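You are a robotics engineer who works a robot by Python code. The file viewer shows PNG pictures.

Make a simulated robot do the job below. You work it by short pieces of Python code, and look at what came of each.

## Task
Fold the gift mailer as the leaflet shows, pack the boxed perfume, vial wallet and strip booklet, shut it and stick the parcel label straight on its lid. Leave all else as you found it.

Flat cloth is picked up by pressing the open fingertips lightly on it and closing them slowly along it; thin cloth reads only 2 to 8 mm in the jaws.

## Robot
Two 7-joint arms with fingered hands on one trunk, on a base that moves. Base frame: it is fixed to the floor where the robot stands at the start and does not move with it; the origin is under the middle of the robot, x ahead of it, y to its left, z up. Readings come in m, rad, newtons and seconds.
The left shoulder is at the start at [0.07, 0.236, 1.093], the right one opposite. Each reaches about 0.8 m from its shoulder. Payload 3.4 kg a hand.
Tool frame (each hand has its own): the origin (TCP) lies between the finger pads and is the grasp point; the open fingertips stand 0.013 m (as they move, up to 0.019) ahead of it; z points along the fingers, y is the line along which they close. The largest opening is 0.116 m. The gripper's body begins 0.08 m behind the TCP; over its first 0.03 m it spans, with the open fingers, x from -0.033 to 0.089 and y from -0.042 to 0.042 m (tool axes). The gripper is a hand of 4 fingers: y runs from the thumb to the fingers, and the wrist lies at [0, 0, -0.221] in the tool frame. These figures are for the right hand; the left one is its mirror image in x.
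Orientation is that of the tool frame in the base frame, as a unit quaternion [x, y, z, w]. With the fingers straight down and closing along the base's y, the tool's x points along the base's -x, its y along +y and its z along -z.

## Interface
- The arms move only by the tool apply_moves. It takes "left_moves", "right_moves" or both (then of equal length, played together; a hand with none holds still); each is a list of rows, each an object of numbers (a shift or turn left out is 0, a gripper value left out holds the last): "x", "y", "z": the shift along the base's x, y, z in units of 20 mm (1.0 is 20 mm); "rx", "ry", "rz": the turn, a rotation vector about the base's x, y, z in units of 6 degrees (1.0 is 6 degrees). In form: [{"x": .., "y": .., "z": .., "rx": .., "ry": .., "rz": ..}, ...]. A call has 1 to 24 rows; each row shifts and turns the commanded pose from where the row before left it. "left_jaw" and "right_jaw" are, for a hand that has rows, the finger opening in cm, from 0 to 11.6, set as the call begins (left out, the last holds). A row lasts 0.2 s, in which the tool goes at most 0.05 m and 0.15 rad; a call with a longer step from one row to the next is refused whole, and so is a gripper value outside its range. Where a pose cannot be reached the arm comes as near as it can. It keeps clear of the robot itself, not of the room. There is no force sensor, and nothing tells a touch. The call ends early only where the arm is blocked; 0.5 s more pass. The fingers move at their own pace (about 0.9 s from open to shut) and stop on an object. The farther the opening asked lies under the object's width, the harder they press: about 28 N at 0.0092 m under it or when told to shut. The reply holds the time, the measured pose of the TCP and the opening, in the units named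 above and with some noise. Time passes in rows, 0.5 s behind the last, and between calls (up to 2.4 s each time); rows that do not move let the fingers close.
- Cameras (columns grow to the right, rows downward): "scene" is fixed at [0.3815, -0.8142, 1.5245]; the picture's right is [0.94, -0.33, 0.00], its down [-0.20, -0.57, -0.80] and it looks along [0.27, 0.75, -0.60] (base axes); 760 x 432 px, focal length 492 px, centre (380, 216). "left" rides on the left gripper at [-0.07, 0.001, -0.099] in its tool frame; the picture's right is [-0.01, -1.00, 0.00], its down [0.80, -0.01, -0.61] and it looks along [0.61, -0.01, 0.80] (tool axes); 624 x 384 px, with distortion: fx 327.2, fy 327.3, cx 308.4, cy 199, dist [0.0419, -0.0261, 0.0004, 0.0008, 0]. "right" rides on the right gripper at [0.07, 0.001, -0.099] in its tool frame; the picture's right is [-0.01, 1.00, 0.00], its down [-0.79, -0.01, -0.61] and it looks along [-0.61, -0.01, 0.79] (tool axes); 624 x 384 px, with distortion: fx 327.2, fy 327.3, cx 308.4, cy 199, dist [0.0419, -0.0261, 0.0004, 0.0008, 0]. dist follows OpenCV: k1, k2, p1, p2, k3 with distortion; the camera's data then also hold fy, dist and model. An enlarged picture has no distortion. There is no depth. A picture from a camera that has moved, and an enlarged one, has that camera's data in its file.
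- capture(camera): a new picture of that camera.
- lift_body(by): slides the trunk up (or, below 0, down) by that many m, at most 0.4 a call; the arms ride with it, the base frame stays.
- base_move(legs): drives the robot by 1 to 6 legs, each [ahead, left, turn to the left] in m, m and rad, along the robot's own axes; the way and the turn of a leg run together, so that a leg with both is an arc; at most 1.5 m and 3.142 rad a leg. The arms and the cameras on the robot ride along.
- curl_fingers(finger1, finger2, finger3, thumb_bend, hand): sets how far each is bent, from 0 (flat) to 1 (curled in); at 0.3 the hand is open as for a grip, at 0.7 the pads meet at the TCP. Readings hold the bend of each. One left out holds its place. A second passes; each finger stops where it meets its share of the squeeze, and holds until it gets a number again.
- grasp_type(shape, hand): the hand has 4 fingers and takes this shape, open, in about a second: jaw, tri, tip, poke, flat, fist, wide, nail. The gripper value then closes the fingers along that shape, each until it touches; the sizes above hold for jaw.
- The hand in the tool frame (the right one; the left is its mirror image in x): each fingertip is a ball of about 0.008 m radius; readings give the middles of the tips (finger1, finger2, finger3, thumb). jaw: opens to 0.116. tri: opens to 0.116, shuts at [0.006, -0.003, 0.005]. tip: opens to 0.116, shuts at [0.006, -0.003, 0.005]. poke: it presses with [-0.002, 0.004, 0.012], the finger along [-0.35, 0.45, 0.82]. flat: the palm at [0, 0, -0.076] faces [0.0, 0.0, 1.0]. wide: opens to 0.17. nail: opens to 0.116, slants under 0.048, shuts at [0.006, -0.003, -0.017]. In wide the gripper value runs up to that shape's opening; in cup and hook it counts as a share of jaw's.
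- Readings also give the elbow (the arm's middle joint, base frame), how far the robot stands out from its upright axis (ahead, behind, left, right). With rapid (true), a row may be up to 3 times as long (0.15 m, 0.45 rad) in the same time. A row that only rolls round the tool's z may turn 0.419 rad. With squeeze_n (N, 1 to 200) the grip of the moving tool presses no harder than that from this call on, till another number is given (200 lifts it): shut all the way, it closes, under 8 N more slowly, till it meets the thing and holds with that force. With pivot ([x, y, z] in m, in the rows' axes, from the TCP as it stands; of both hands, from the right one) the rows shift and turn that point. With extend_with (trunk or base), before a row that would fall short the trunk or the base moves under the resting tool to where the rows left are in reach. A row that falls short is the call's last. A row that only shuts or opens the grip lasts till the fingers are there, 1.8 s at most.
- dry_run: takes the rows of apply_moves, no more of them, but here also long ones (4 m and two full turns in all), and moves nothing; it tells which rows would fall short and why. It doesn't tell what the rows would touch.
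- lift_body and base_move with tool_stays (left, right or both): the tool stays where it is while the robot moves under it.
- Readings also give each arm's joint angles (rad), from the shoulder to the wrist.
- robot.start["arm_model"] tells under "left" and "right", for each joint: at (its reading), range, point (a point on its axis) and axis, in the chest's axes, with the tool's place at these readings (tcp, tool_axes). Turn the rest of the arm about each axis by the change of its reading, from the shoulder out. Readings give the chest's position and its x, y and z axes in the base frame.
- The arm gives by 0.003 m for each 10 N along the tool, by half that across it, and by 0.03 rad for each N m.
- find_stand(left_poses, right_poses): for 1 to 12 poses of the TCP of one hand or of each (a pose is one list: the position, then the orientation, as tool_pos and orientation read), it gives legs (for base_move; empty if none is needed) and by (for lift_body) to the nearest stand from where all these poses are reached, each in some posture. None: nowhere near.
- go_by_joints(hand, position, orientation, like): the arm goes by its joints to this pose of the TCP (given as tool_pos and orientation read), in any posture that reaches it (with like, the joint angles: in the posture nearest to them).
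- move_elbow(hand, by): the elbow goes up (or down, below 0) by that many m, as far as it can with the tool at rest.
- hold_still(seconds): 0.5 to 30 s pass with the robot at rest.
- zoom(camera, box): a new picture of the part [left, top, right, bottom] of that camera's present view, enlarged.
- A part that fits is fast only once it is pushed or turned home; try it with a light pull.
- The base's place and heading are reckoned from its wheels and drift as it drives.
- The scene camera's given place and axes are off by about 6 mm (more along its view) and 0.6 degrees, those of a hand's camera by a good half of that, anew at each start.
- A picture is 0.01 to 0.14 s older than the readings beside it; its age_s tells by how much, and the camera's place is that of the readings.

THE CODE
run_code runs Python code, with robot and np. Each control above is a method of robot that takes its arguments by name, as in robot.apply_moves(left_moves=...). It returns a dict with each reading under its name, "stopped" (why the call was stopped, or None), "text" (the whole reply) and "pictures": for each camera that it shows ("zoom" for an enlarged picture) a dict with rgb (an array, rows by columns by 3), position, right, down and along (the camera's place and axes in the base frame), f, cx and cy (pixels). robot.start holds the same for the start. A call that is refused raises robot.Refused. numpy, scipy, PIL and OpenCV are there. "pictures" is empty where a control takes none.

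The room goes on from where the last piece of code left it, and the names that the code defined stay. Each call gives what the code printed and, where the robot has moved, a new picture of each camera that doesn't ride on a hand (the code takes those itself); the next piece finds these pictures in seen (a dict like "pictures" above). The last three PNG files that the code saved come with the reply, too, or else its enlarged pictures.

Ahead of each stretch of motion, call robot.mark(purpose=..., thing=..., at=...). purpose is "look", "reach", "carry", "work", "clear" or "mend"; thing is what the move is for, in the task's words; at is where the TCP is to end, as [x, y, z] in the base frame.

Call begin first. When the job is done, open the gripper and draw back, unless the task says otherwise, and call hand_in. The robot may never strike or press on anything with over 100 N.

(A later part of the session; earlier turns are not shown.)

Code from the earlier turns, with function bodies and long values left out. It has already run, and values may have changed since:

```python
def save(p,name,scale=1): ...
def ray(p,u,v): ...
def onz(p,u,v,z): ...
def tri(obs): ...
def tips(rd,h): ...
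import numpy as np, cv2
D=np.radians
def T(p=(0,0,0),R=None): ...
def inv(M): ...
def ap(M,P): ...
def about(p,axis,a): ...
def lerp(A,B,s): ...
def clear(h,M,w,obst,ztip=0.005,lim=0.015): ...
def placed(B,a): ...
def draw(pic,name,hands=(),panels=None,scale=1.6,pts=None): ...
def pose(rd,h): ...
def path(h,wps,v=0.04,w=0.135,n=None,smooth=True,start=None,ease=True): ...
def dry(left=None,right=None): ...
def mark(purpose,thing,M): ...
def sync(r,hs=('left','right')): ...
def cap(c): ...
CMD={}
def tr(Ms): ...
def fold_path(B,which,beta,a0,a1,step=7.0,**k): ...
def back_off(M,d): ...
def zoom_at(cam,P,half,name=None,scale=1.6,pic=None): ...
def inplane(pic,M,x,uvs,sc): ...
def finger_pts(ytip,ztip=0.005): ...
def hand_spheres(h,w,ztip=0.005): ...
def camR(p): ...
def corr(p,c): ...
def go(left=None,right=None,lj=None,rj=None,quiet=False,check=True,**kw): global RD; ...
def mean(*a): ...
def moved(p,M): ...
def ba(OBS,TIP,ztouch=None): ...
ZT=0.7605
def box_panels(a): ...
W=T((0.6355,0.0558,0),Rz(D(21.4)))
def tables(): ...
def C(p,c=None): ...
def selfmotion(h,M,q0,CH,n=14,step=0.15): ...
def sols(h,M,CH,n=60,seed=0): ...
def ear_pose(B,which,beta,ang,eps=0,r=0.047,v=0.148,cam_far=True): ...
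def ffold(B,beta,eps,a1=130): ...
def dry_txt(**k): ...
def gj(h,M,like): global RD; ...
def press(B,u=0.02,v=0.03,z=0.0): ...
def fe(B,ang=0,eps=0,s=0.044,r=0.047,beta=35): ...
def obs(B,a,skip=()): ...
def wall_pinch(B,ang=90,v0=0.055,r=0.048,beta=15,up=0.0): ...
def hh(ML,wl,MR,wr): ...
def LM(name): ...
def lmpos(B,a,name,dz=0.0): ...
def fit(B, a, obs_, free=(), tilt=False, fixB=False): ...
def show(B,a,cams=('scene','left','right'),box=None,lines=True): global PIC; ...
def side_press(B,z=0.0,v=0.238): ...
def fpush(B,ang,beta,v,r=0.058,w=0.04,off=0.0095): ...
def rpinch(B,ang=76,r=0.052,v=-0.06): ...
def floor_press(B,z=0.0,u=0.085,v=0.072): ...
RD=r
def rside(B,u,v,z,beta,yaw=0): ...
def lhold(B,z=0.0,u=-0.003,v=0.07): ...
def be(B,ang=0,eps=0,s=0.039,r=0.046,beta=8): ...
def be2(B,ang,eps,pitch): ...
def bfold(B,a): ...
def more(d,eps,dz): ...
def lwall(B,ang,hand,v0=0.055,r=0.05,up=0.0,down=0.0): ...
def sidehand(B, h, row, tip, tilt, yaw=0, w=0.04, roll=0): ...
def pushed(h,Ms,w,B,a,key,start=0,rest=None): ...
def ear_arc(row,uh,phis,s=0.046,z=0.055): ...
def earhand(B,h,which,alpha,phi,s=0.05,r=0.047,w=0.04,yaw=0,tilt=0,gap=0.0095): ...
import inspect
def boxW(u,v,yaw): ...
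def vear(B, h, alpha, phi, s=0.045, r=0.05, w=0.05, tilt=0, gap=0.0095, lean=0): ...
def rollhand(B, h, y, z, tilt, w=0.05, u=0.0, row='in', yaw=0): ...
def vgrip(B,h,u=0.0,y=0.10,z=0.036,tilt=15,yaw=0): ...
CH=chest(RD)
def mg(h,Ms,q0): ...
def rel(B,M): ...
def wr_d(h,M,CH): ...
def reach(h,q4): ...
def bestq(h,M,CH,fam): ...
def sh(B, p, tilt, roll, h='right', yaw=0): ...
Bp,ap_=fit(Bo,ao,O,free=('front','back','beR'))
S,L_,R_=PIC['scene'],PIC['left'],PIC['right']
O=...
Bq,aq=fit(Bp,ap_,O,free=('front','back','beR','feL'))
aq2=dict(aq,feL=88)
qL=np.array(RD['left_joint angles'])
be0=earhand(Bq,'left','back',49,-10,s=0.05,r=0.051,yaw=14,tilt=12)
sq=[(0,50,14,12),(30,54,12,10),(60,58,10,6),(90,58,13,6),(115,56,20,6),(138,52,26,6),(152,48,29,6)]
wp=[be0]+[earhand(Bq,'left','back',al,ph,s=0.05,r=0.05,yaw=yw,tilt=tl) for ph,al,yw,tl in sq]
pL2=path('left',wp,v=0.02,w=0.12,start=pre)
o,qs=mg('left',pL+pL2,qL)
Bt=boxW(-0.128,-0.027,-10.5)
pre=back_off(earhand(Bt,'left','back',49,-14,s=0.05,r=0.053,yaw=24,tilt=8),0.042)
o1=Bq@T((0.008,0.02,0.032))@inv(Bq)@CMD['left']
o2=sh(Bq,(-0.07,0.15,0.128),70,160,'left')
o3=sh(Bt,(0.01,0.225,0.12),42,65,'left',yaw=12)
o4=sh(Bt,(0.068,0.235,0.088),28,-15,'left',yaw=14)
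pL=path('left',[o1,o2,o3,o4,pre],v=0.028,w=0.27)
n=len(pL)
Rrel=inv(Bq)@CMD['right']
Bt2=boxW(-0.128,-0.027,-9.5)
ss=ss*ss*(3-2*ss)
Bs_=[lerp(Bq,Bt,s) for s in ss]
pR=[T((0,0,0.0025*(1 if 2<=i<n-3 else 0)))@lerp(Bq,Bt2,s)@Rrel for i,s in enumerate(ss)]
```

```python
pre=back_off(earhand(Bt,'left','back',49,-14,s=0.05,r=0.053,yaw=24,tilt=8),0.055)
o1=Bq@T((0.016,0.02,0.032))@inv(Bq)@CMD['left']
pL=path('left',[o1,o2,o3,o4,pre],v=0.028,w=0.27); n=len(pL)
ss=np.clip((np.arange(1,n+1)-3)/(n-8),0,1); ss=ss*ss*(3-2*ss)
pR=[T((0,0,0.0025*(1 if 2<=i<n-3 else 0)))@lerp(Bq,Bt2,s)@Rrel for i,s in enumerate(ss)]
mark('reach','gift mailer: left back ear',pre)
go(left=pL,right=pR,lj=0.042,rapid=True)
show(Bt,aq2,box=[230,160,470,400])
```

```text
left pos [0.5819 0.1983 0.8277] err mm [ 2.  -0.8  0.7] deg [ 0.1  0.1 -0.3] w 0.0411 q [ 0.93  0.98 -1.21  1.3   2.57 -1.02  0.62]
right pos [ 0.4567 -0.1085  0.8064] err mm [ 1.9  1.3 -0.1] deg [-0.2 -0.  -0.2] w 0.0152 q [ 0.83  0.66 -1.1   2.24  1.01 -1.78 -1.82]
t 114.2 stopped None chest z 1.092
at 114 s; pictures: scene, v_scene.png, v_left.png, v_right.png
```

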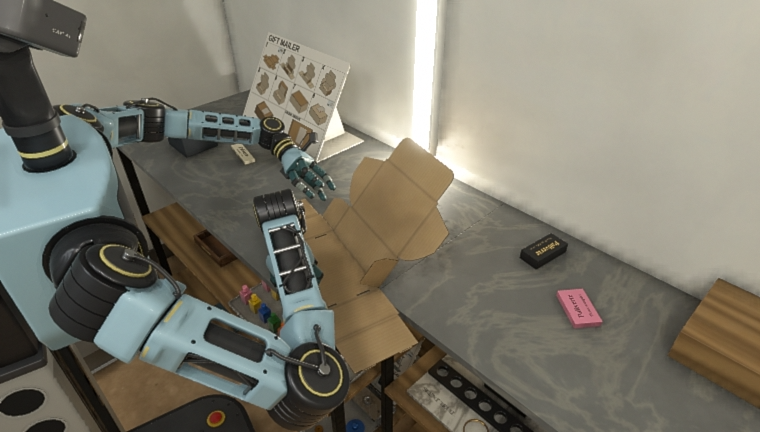

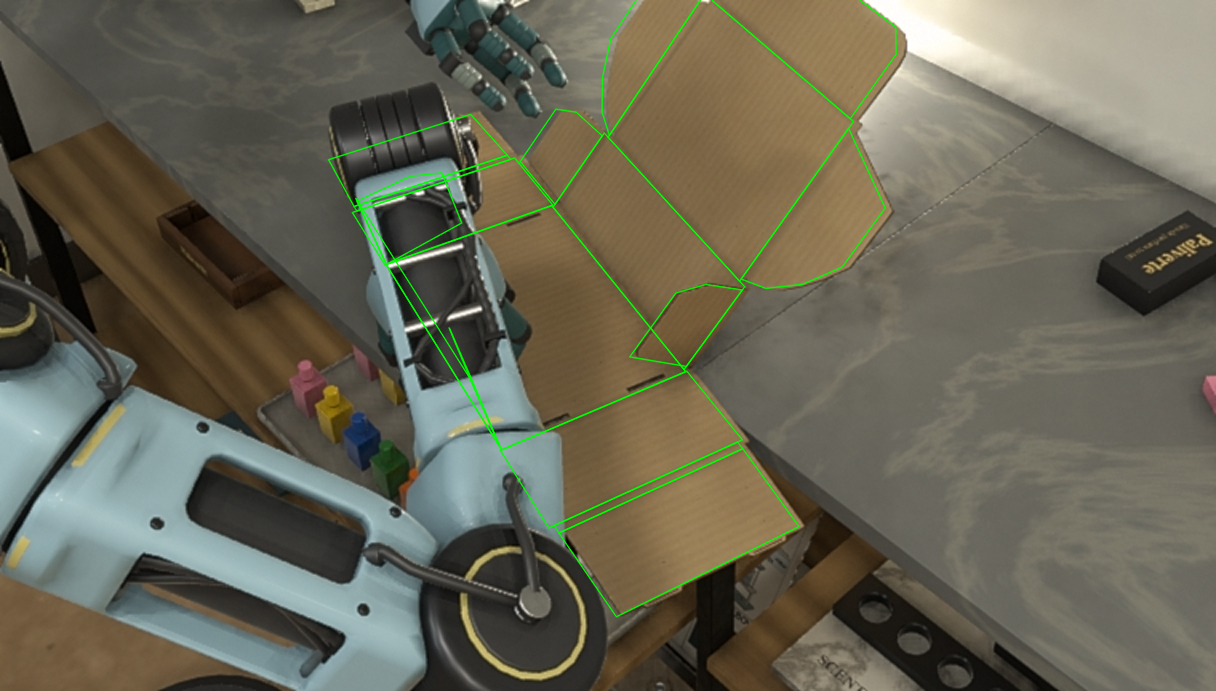

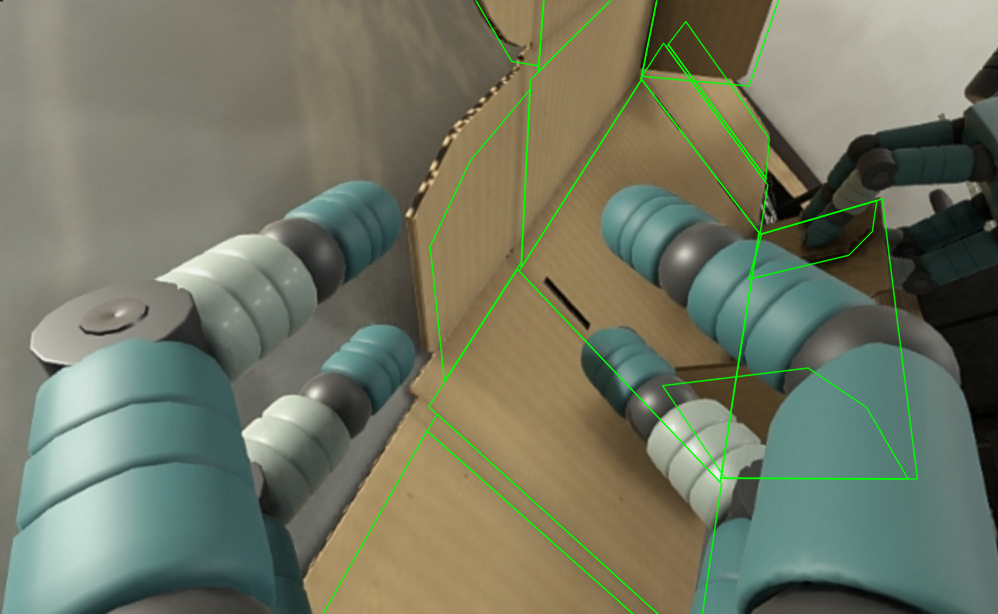

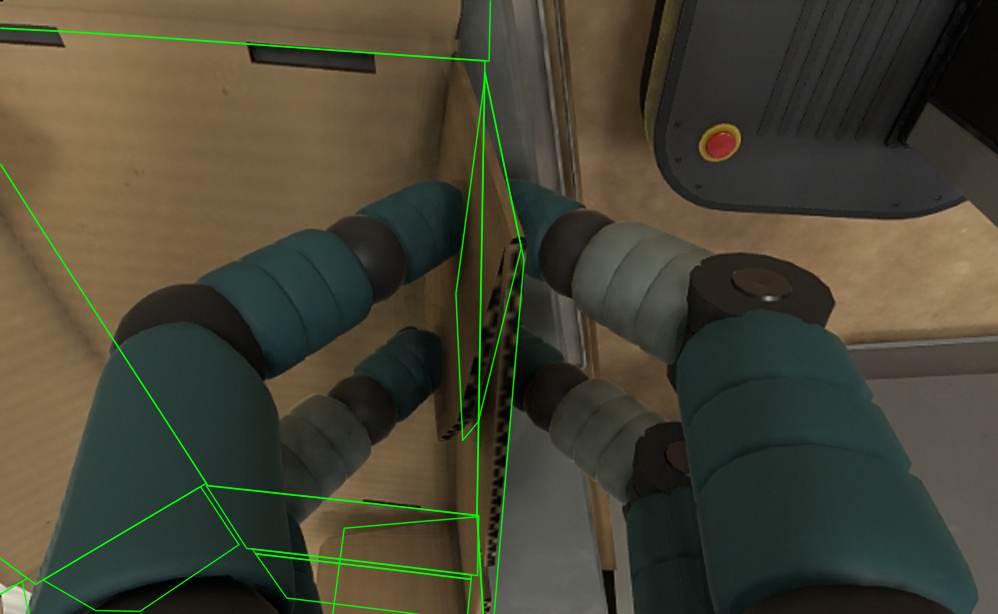

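```python
S,L_,R_=PIC['scene'],PIC['left'],PIC['right']
O=[(S,1.6,'slotBL',(524,218)),(S,1.6,'slotBR',(646,383)),(S,1.6,'inBL',(476,113)),(S,1.6,'inBR',(804,527)),(S,1.6,'inFR',(622,615)),(S,1.6,'lidTopR',(859,124)),(S,1.6,'beAR',(676,291)),(S,1.6,'beLowR',(632,355)),(S,1.6,'beAL',(556,109)),
   (R_,1.6,'slotFR',(312,58)),(R_,1.6,'slotFL',(392,502)),(R_,1.6,'frontTopR',(517,241)),(R_,1.6,'feLowL',(322,537)),(L_,1.6,'slotBL',(567,303)),(L_,1.6,'beAL',(409,215)),(L_,1.6,'beLowL',(428,350)),(L_,1.6,'outBL',(412,394)),(L_,1.6,'backTopL',(521,66))]
Br,ar=fit(Bt,aq2,O,free=('front','back','beR','feL','beL'))
draw(L_,'v_left.png',panels=placed(Br,ar))
al0=ar['back']
be0=earhand(Br,'left','back',al0,-12,s=0.052,r=0.052,yaw=20,tilt=9,w=0.042)
mid=back_off(earhand(Br,'left','back',al0,-16,s=0.052,r=0.053,yaw=22,tilt=8,w=0.042),0.028)
sq=[(3,al0+2,19,8),(30,54,16,8),(60,58,14,6),(90,58,15,6),(115,56,20,6),(138,52,26,6),(152,48,29,6)]
wp=[mid,be0]+[earhand(Br,'left','back',al,ph,s=0.05,r=0.05,yaw=yw,tilt=tl,w=0.042) for ph,al,yw,tl in sq]
pL2=path('left',wp,v=0.018,w=0.12); print(len(pL2))
for M in pL2: print(rel(Br,M),round(wr_d('left',M,CH),3),clear('left',M,0.042,obs(Br,ar)),hh(M,0.042,CMD['right'],0.006)[0])
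print(dry_txt(left=pL2))
```

```text
box W [-0.1225 -0.0299  0.7605] yaw -10.9 tilt [0. 0.] {'front': 74.7, 'back': 49.6, 'lid': 1.0, 'beR': 82.7, 'inR': -0.9, 'feR': 173.0, 'feL': 92.0, 'beL': -1.0}
resid mm {'slotBL': 1.0, 'slotBR': 1.2, 'inBL': 3.1, 'inBR': 1.6, 'inFR': 0.6, 'lidTopR': 3.7, 'beAR': 1.8, 'beLowR': 4.0, 'beAL': 3.0, 'slotFR': 4.2, 'slotFL': 3.4, 'frontTopR': 1.3, 'feLowL': 3.2, 'beLowL': 2.3, 'outBL': 3.4, 'backTopL': 2.8}
14
[0.092 0.196 0.063] z[ 0.21 -0.91 -0.36] 0.505 [] 252
[0.099 0.182 0.057] z[ 0.2  -0.92 -0.35] 0.514 [('beL', 'f+1+1_2', 3)] 244
[0.102 0.167 0.051] z[ 0.18 -0.92 -0.34] 0.519 [('table', 'f+1+1_2', 10), ('beL', 'f+1+1_2', 6)] 233
[0.098 0.156 0.05 ] z[ 0.16 -0.93 -0.33] 0.519 [('table', 'f+1+1_2', 9), ('beL', 'f+1+1_2', 4)] 223
[0.084 0.158 0.058] z[ 0.16 -0.94 -0.3 ] 0.505 [('beL', 'f+1+1_2', -9)] 217
[0.07  0.157 0.068] z[ 0.14 -0.95 -0.28] 0.496 [('beL', 'f+1+1_1', 5)] 210
[0.055 0.153 0.075] z[ 0.14 -0.96 -0.24] 0.483 [] 200
[0.044 0.142 0.081] z[ 0.15 -0.96 -0.22] 0.469 [] 186
[0.037 0.128 0.085] z[ 0.16 -0.96 -0.22] 0.456 [] 170
[0.034 0.111 0.087] z[ 0.17 -0.96 -0.23] 0.443 [('feL', 'f+1-1_1', 13)] 153
[0.038 0.095 0.087] z[ 0.22 -0.94 -0.27] 0.43 [] 138
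[0.045 0.08  0.086] z[ 0.26 -0.91 -0.32] 0.422 [] 127
[0.056 0.068 0.082] z[ 0.29 -0.88 -0.37] 0.422 [] 122
[0.064 0.063 0.079] z[ 0.29 -0.87 -0.4 ] 0.427 [] 122
every row is in reach
at 114 s; pictures: scene, v_left.png
```

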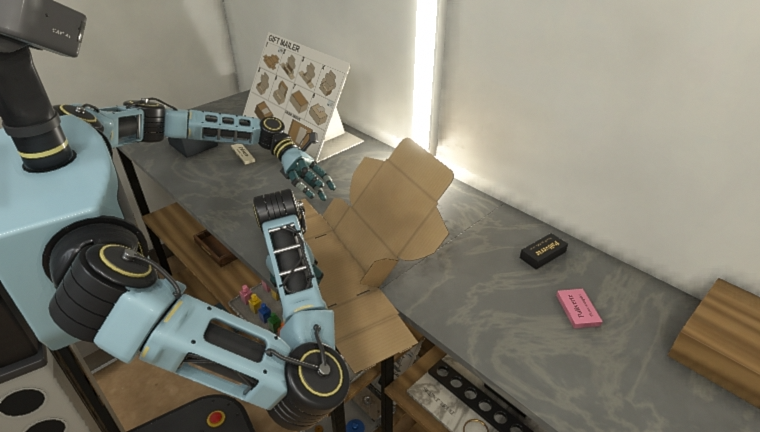

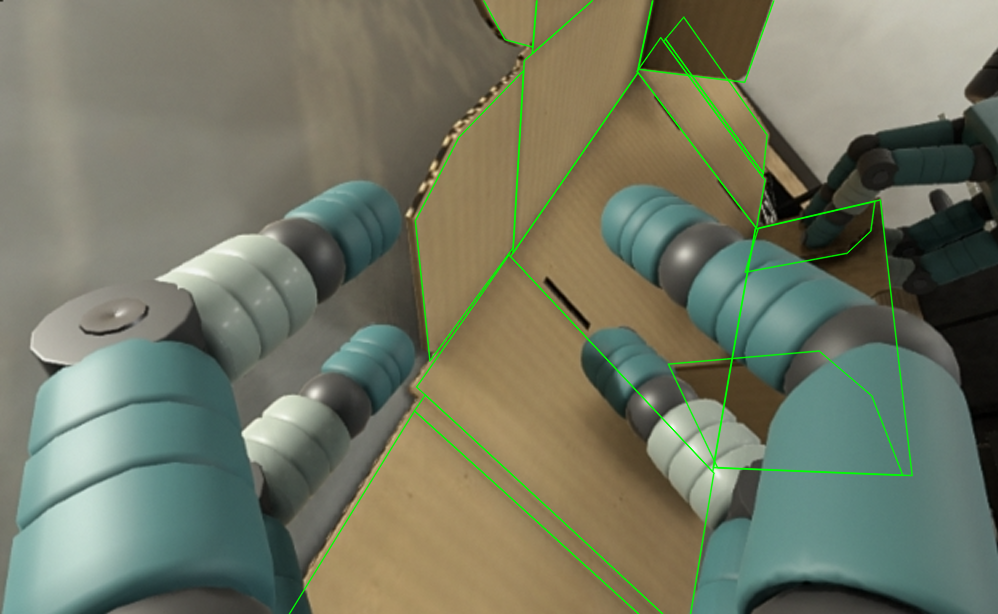

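```python
be0=earhand(Br,'left','back',al0,-14,s=0.052,r=0.054,yaw=20,tilt=9,w=0.042)
mid=back_off(earhand(Br,'left','back',al0,-25,s=0.052,r=0.056,yaw=22,tilt=8,w=0.042),0.034)
wp=[mid,be0]+[earhand(Br,'left','back',al,ph,s=0.05,r=0.05,yaw=yw,tilt=tl,w=0.042) for ph,al,yw,tl in sq]
pL2=path('left',wp,v=0.018,w=0.12); print(len(pL2))
cl_=[clear('left',M,0.042,obs(Br,ar)) for M in pL2[:4]]; print(cl_)
assert min([c[2] for l in cl_ for c in l]+[99])>=5
mark('work','gift mailer: left back ear',pL2[-1])
go(left=pL2)
ar2=dict(ar,back=48,beL=150)
show(Br,ar2,box=[230,160,470,400])
```

```text
14
[[], [('beL', 'f+1+1_2', 9)], [('table', 'f+1+1_2', 11), ('beL', 'f+1+1_2', 8)], [('table', 'f+1+1_2', 8), ('beL', 'f+1+1_2', 9)]]
left pos [0.5846 0.0569 0.8384] err mm [ 0.6  0.4 -1. ] deg [-0.3 -0.2 -0.2] w 0.0407 q [ 0.87  0.9  -1.18  1.7   2.14 -0.58  1.1 ]
t 117.6 stopped None chest z 1.0921
at 118 s; pictures: scene, v_scene.png, v_left.png, v_right.png
```

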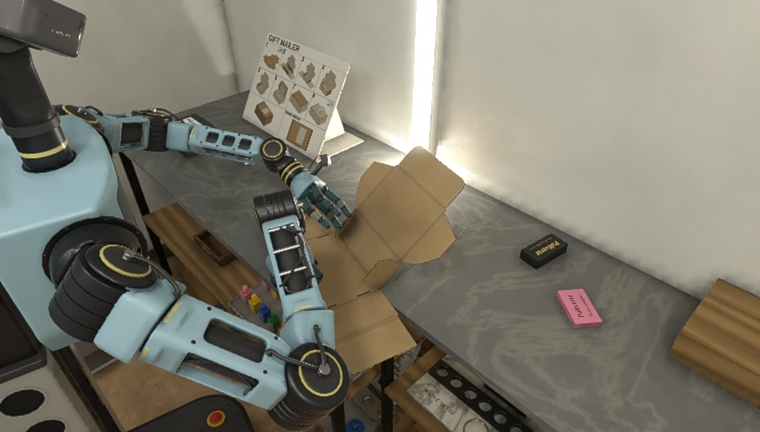

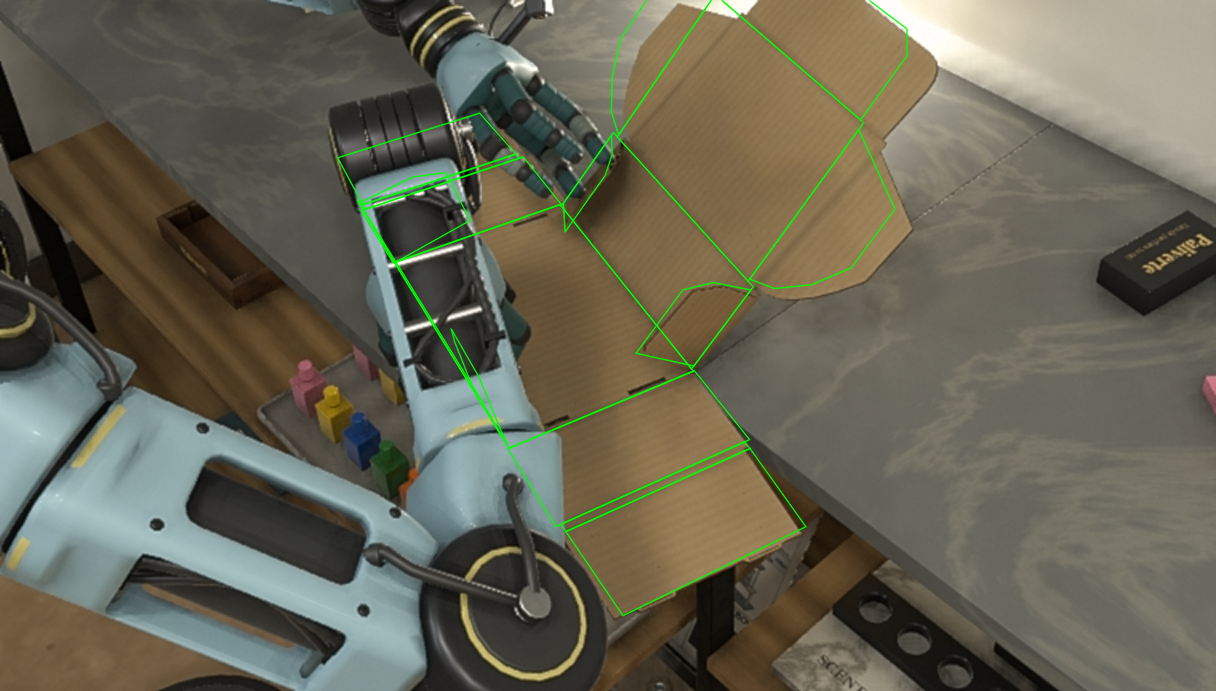

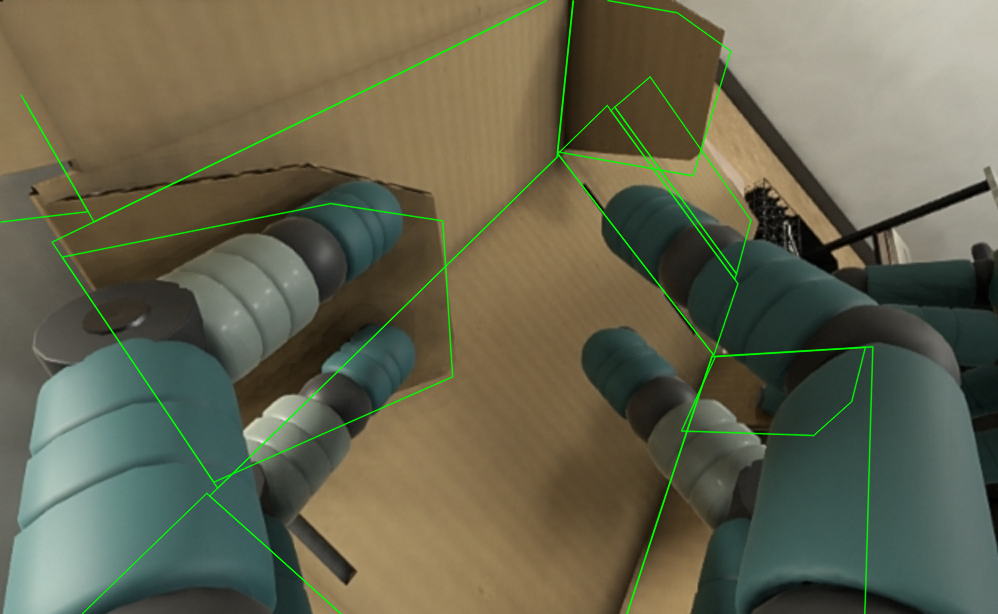

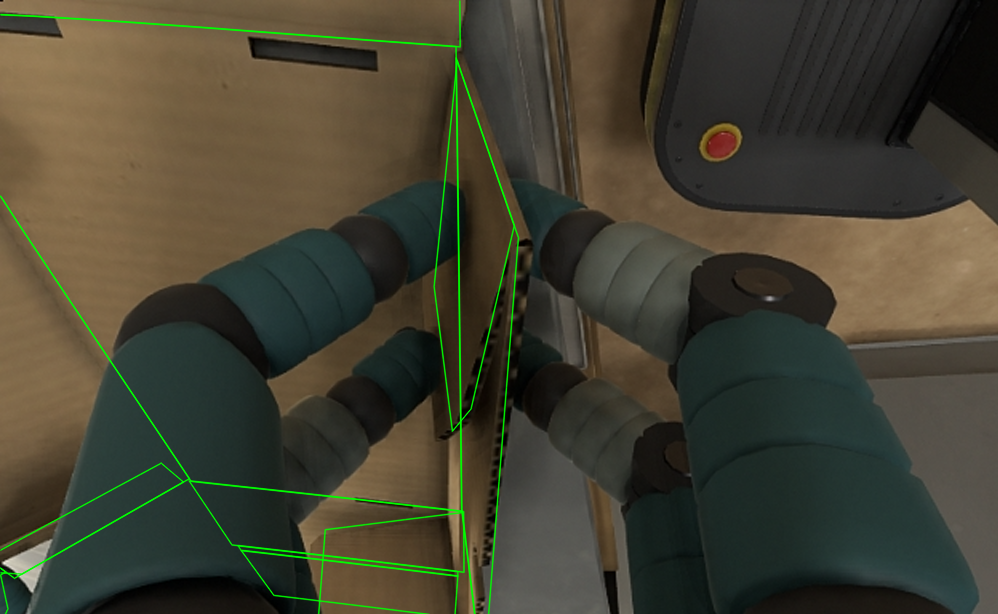

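```python
Br=Br@T((0.002,0,0)); ar=dict(ar,back=43,beL=78,feL=92,front=74)
w1=T((0,0,0.008))@earhand(Br,'left','back',52,130,yaw=22,tilt=6,w=0.042)
w2=T((0,0,0.035))@earhand(Br,'left','back',62,98,yaw=12,tilt=8,w=0.042)
w3=sh(Br,(0.035,0.21,0.14),18,-12,'left',yaw=8)
w4=sh(Br,(0.04,0.305,0.115),18,0,'left',yaw=8)
U0=sh(Br,(0.04,0.315,0.045),18,0,'left',yaw=8)
pL=path('left',[w1,w2,w3,w4,U0],v=0.03,w=0.13); n=len(pL); print(n)
def rolled(B,deg): return B@about((0,-0.125,0),(1,0,0),D(deg))
Rrel=inv(Br)@T((0,0,0.0015))@CMD['right']
ss=np.clip((np.arange(1,n+1)-(n-8))/7,0,1); ss=ss*ss*(3-2*ss); Bs_=[rolled(Br,13*s) for s in ss]
pR=[B_@Rrel if s>0 else CMD['right'] for B_,s in zip(Bs_,ss)]
for M,B_,MR in zip(pL,Bs_,pR): print(rel(Br,M),round(wr_d('left',M,CH),3),clear('left',M,0.042,obs(B_,ar)),np.round(ap(inv(W)@M,[0,0,-0.221])-[0,0,ZT],3))
print(dry_txt(left=pL,right=pR))
o,qs=mg('left',pL,np.array(RD['left_joint angles'])); print(o,np.round(qs[-1],2))
```

```text
13
[0.053 0.072 0.086] z[ 0.26 -0.9  -0.35] 0.428 [('beL', 'f-1+1_1', -10)] [-0.073  0.237  0.163]
[0.04  0.089 0.098] z[ 0.2  -0.94 -0.28] 0.431 [('beL', 'f+1+1_1', -9)] [-0.069  0.261  0.16 ]
[0.029 0.104 0.111] z[ 0.14 -0.96 -0.23] 0.437 [('beL', 'f+1+1_1', -2)] [-0.063  0.281  0.162]
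[0.026 0.13  0.123] z[ 0.1  -0.97 -0.23] 0.443 [('beL', 'f+1+1_2', 12)] [-0.052  0.306  0.173]
[0.029 0.158 0.132] z[ 0.11 -0.96 -0.26] 0.447 [] [-0.046  0.332  0.189]
[0.033 0.186 0.138] z[ 0.12 -0.95 -0.29] 0.452 [] [-0.04   0.358  0.202]
[0.035 0.216 0.14 ] z[ 0.13 -0.94 -0.31] 0.461 [] [-0.034  0.385  0.209]
[0.037 0.245 0.137] z[ 0.13 -0.94 -0.31] 0.476 [] [-0.027  0.413  0.206]
[0.039 0.274 0.131] z[ 0.13 -0.94 -0.31] 0.493 [] [-0.02   0.441  0.2  ]
[0.04  0.301 0.119] z[ 0.13 -0.94 -0.31] 0.512 [] [-0.014  0.468  0.188]
[0.04  0.311 0.092] z[ 0.13 -0.94 -0.31] 0.526 [] [-0.012  0.478  0.16 ]
[0.04  0.315 0.063] z[ 0.13 -0.94 -0.31] 0.538 [] [-0.011  0.481  0.131]
[0.04  0.315 0.045] z[ 0.13 -0.94 -0.31] 0.546 [] [-0.011  0.481  0.113]
every row is in reach
['j4:0.83', 'j6:0.85', 'j6:0.72', 'j6:0.64', 'j6:0.60', 'j6:0.57', 'j6:0.53', 'j6:0.48', 'j6:0.42', 'j6:0.36', 'j6:0.34', 'j6:0.33', 'j6:0.32'] [ 0.55  0.74 -0.28  0.89  2.02 -1.69 -0.17]
at 118 s; pictures: scene
```

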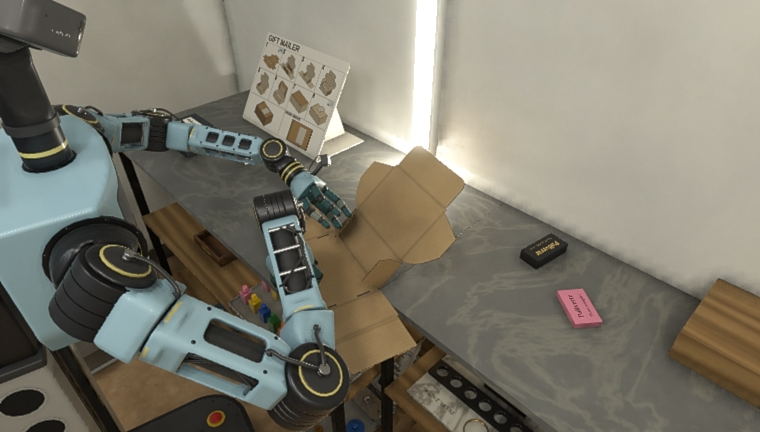

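```python
Sc=C(cap('scene'),'scene')
lf=[ap(inv(W),onz(Sc,u/2,v/2,ZT)) for u,v in ((635,323),(487,237),(727,283))]; print(np.round(lf,3))
assert min(lf[0][0],lf[1][0])>0.09
mark('reach','gift mailer: left side wall',U0)
go(left=pL,right=pR)
Bro=rolled(Br,13)
show(Bro,ar,box=[200,130,480,400])
```

```text
[[0.137 0.37  0.76 ]
 [0.111 0.781 0.76 ]
 [0.32  0.375 0.76 ]]
left pos [0.519  0.3005 0.8065] err mm [ 2.7 -0.1  1. ] deg [-0.2 -0.1 -0.1] w 0.0412 q [ 0.7   0.92 -0.78  0.91  2.42 -1.54 -0.28]
right pos [ 0.4582 -0.1197  0.8176] err mm [1.2 1.9 0.1] deg [-0.3  0.1 -0.3] w 0.0149 q [ 0.7   0.87 -0.94  2.34  1.12 -1.52 -1.93]
t 120.9 stopped None chest z 1.0921
at 121 s; pictures: scene, v_scene.png, v_left.png, v_right.png
```

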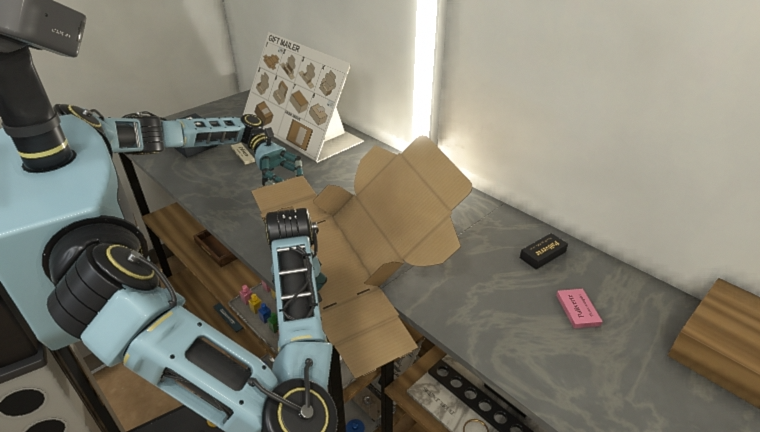

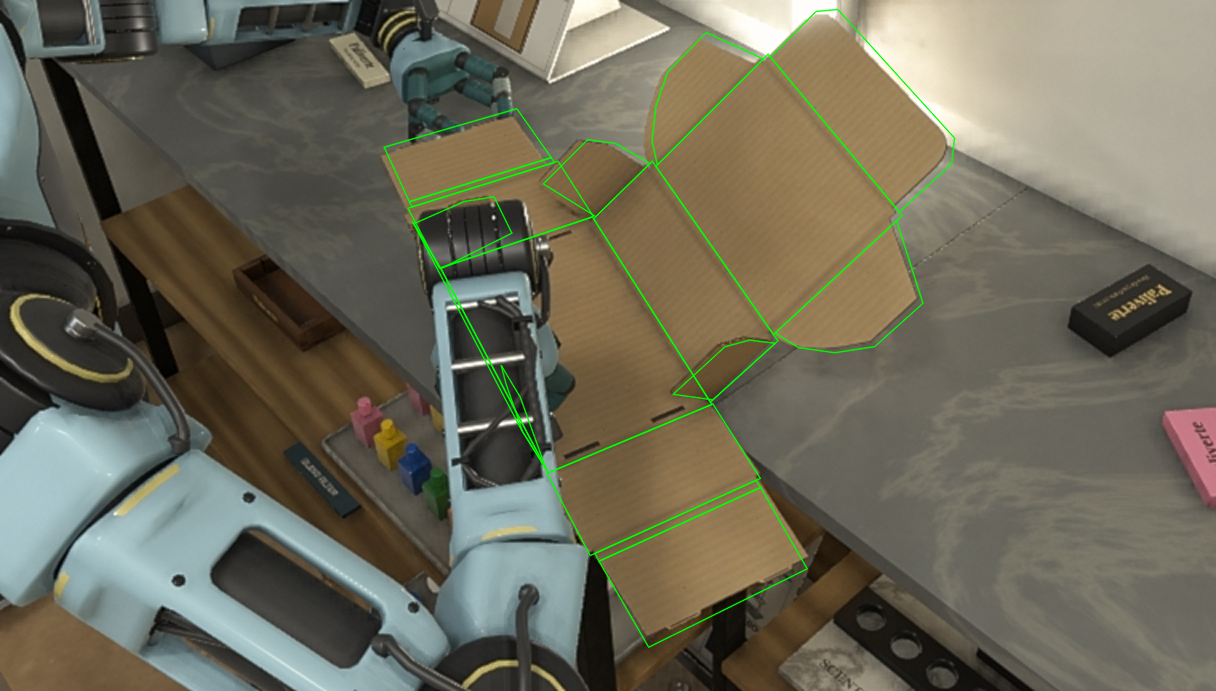

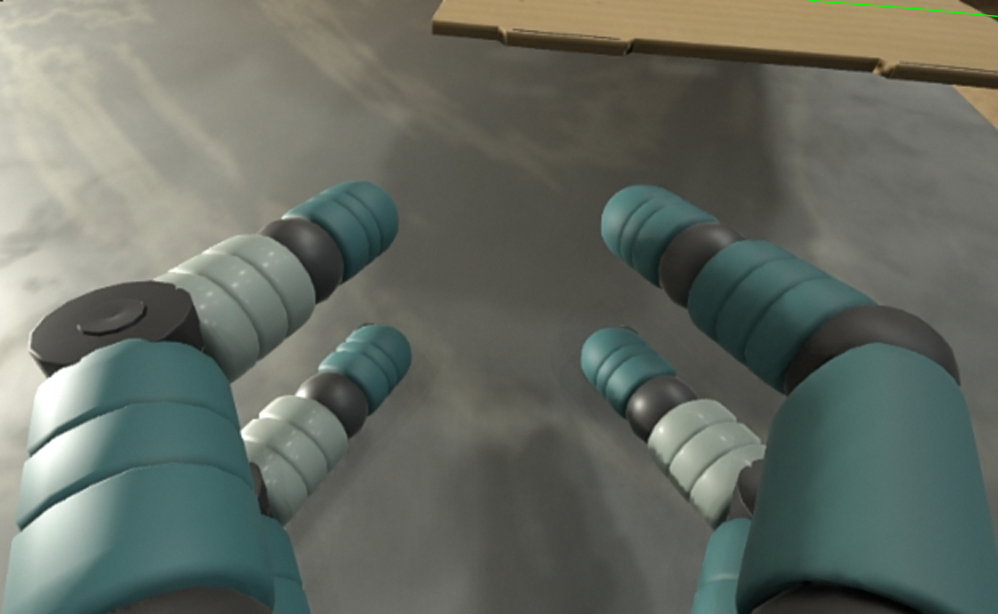

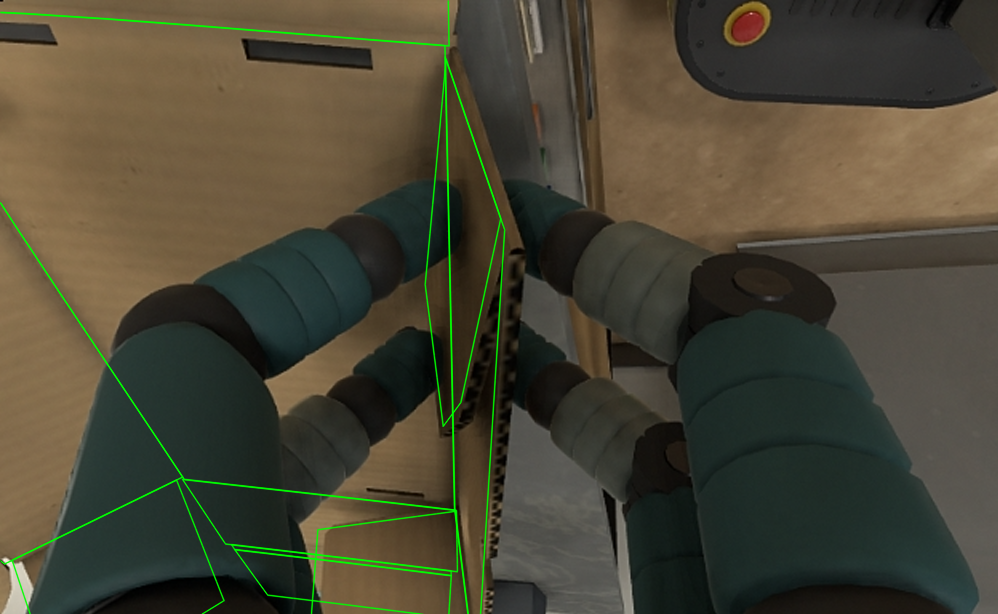

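```python
S,L_,R_=PIC['scene'],PIC['left'],PIC['right']
X,e=tri([(S,513/1.6,118/1.6),(L_,433/1.6,28/1.6)]); print('inBL in flat box frame',np.round(ap(inv(Br),X),4),e)
mark('reach','gift mailer: left side wall',U0)
r=robot.grasp_type(shape='wide',hand='left'); RD=r
print(r['left_fingertips'],r['left_width'],r['left_bend'],r['left_shape'])
pl=C(cap('left'),'left'); save(pl,'v_left.png',1.6)
zz=zoom_at('scene',CMD['left'][:3,3],45,'v_scene.png')
```

```text
inBL in flat box frame [0.0648 0.2661 0.0809] [0.0006, 0.0006]
[[-0.0191, 0.091, -0.0113], [0.0195, 0.0936, -0.0118], [0.0193, -0.0931, -0.0121], [-0.018, -0.0941, -0.0124]] 0.1688 [0.01, 0.0, 0.0, 0.0] wide
at 122 s; pictures: scene, v_left.png, v_scene.png
```

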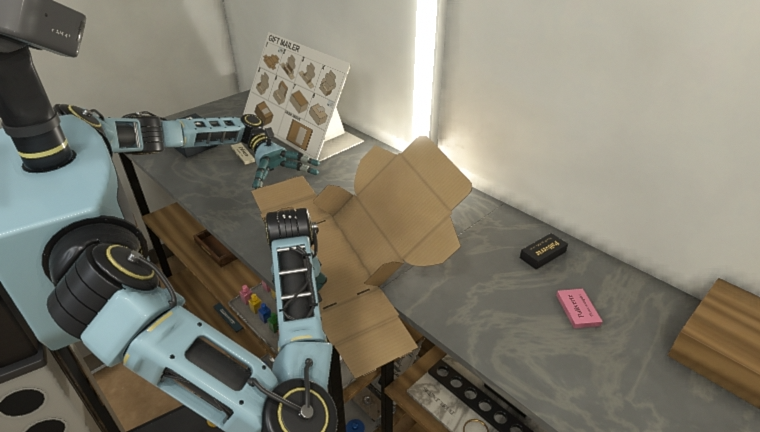

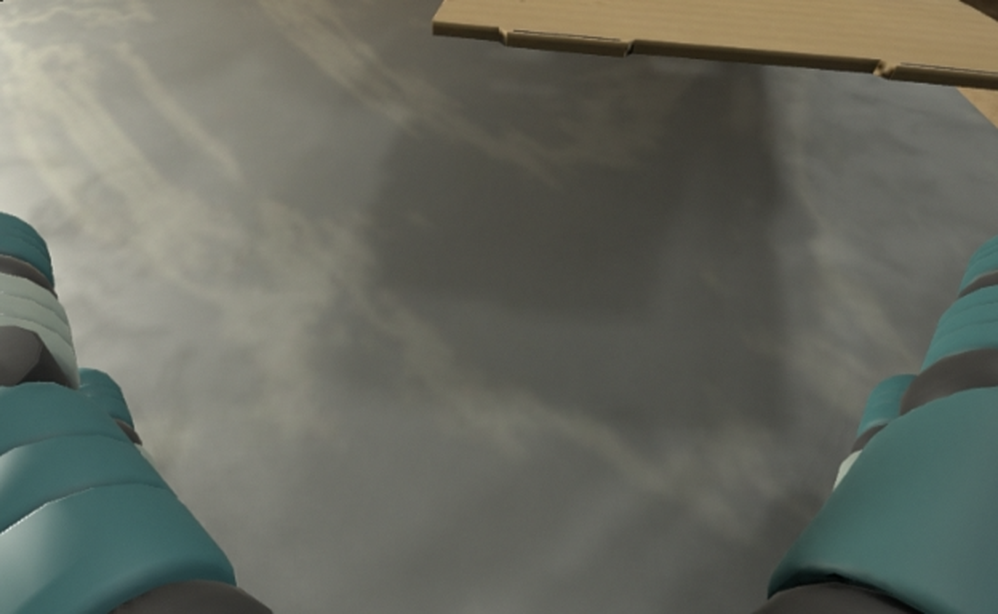

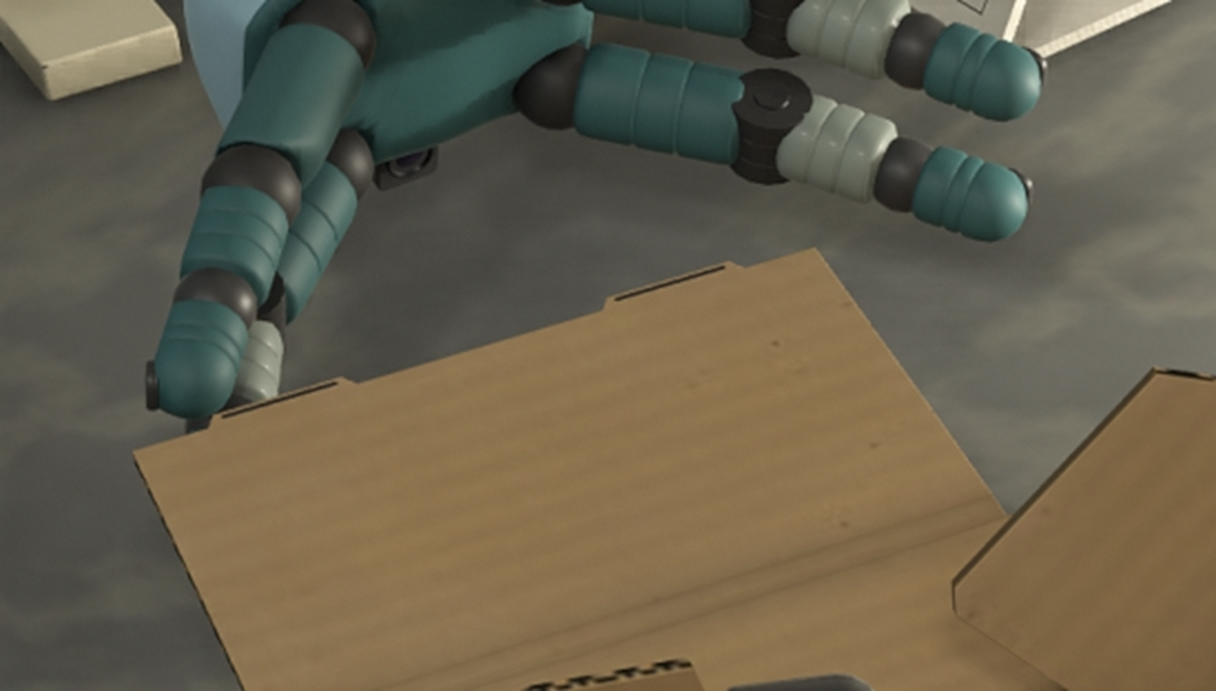

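```python
Z=C(zz,'scene'); ML=pose(RD,'left')
def on_tool_x(p,u,v,x):
    o,d=ray(p,u,v); o=ap(inv(ML),o); d=ML[:3,:3].T@d; return o+d*(x-o[0])/d[0]
for x,pts in ((0.019,[(549,88),(772,128),(903,177),(992,202)]),(-0.019,[(328,35),(250,185),(215,303),(195,378)])):
    print(np.round([on_tool_x(Z,u/1.6,v/1.6,x) for u,v in pts],4))
print(np.round(ap(inv(Br),tips(RD,'left')),4))
print(np.round(finger_pts(0.093,-0.012),4))
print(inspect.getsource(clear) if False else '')
```

```text
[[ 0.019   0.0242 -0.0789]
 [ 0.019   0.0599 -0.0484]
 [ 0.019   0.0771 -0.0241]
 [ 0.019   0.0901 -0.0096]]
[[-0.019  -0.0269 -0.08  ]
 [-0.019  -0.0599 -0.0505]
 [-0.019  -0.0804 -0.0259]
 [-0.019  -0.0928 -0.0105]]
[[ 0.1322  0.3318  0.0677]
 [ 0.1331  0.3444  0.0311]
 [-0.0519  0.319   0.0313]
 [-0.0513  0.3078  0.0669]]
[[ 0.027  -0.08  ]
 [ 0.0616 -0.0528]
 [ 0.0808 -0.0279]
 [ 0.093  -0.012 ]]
at 122 s; pictures: none, as the robot has not moved
```

```python
def vpose(B,tip,tilt,yaw,row=-1,h='left',w=0.17,zt=-0.012,roll=0):
    # place the upper tip of the front (row -1) or rear (+1) fingers at tip; row 0: the middle between the upper tips
    R=sh(np.eye(4),(0,0,0),tilt,roll,h,yaw)[:3,:3]; ys=np.sign(R[0,1])*row; xs=np.sign(R[2,0])
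    return B@T(np.array(tip)-R@[xs*0.019,ys*(w/2+0.008),zt],R)
def wclear(M,B,a,skip=(),w=0.17,zt=-0.012,lim=0.012): return clear('left',M,w,obs(B,a,skip),ztip=zt,lim=lim)
def push_w(M,B,a,key,start,w=0.17,zt=-0.012,top=120):
    ang=top
    while ang>start:
        pl_=placed(B,{**a,key:ang}); ks={'outL':('outL','spL','inL'),'back':('back','lid','wingL')}[key]
        if clear('left',M,w,{k:pl_[k] for k in ks},ztip=zt,lim=0.0): break
        ang-=1
    return ang
Bf_=Br@T((-0.002,0,0))
wp=[vpose(Bf_,(-0.045,0.275,0.056),17,6),vpose(Bf_,(-0.04,0.238,0.056),17,3),vpose(Bf_,(-0.035,0.20,0.062),16,0),vpose(Bf_,(-0.03,0.165,0.06),15,-4),vpose(Bf_,(-0.03,0.133,0.051),15,-9)]
pL=path('left',wp,v=0.016,w=0.1); n=len(pL); print(n)
ss=np.clip((np.arange(1,n+1)-4)/5,0,1); ss=ss*ss*(3-2*ss); Bs_=[rolled(Br,13*(1-s)) for s in ss]
pR=[T((0,0,-0.0015*s))@B_@Rrel for B_,s in zip(Bs_,ss)]
for M,B_ in zip(pL,Bs_):
    th=push_w(M,B_,ar,'outL',-5)
    print(rel(Br,M),round(wr_d('left',M,CH),3),th,wclear(M,B_,dict(ar,outL=th+1,beL=max(78,min(90,th+5)))))
print(dry_txt(left=pL,right=pR))
```

```text
14
[0.042 0.306 0.041] z[ 0.13 -0.94 -0.3 ] 0.546 -5 []
[0.044 0.292 0.036] z[ 0.11 -0.95 -0.3 ] 0.546 -5 []
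[0.046 0.276 0.034] z[ 0.1  -0.95 -0.29] 0.544 -5 [('table', 'f+1-1_2', 12)]
[0.048 0.261 0.034] z[ 0.08 -0.95 -0.29] 0.542 -5 [('table', 'f+1-1_2', 12), ('inL', 'f-1-1_1', 11)]
[0.05  0.245 0.034] z[ 0.06 -0.95 -0.29] 0.54 -4 [('table', 'f+1-1_2', 12), ('inL', 'f-1-1_1', 0)]
[0.052 0.229 0.035] z[ 0.04 -0.96 -0.29] 0.538 6 [('inL', 'f-1-1_0', 0)]
[0.054 0.214 0.038] z[ 0.02 -0.96 -0.28] 0.537 20 [('inL', 'f-1-1_2', 1)]
[0.055 0.199 0.04 ] z[ 0.01 -0.96 -0.28] 0.536 35 [('inL', 'f-1-1_2', 2)]
[0.057 0.183 0.04 ] z[-0.02 -0.96 -0.27] 0.537 43 [('spL', 'f-1-1_2', 6), ('inL', 'f-1-1_2', 0)]
[0.059 0.167 0.04 ] z[-0.04 -0.96 -0.26] 0.54 49 [('outL', 'f-1-1_2', 4), ('spL', 'f-1-1_2', 1), ('inL', 'f-1-1_2', 1)]
[0.06  0.152 0.039] z[-0.07 -0.96 -0.26] 0.543 56 [('wingL', 'f-1+1_2', 6), ('outL', 'f-1-1_2', 1), ('spL', 'f-1-1_2', 1), ('inL', 'f-1-1_2', 4)]
[0.06  0.136 0.036] z[-0.1  -0.96 -0.26] 0.546 64 [('wingL', 'f-1+1_2', 0), ('outL', 'f-1-1_2', 1), ('spL', 'f-1-1_2', 6), ('inL', 'f-1-1_2', 12)]
[0.06  0.121 0.032] z[-0.13 -0.96 -0.26] 0.55 73 [('table', 'f+1-1_2', 9), ('back', 'f-1+1_2', 10), ('lid', 'f-1+1_2', 9), ('wingL', 'f-1+1_1', -4), ('outL', 'f-1-1_2', 1)]
[0.059 0.112 0.03 ] z[-0.15 -0.95 -0.26] 0.553 79 [('table', 'f+1+1_2', 6), ('back', 'f-1+1_1', 4), ('lid', 'f-1+1_2', 5), ('beL', 'f-1+1_1', 5), ('wingL', 'f-1+1_1', -4), ('outL', 'f-1-1_2', 0)]
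every row is in reach
at 122 s; pictures: scene
```

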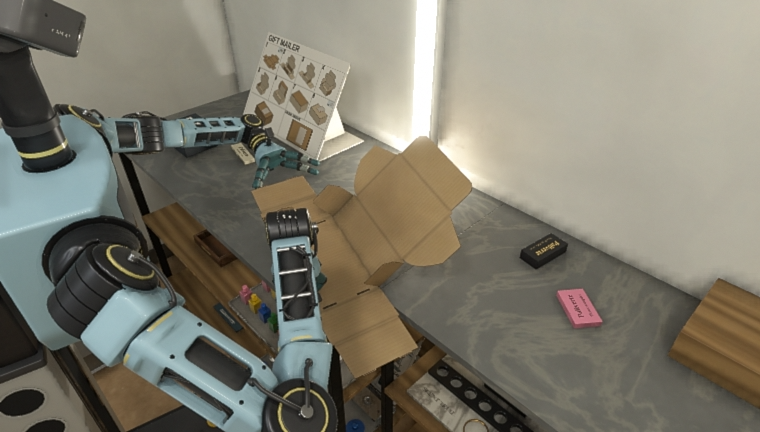

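```python
mark('work','gift mailer: left side wall',pL[9])
go(left=pL[:10],right=pR[:10])
ar.update(outL=49)
show(Bf_,ar,box=[220,140,450,370])
```

```text
left pos [0.5626 0.1585 0.8009] err mm [ 0.4 -0.4  0.8] deg [-0.2 -0.1 -0.7] w 0.1673 q [ 0.77  0.67 -0.87  0.97  2.33 -1.45 -0.21]
right pos [ 0.4559 -0.1101  0.8076] err mm [ 1.1 -0.3  1.1] deg [-0.1 -0.1 -0.4] w 0.0149 q [ 0.83  0.66 -1.1   2.24  1.   -1.77 -1.82]
t 124.5 stopped None chest z 1.0925
at 125 s; pictures: scene, v_scene.png, v_left.png, v_right.png
```

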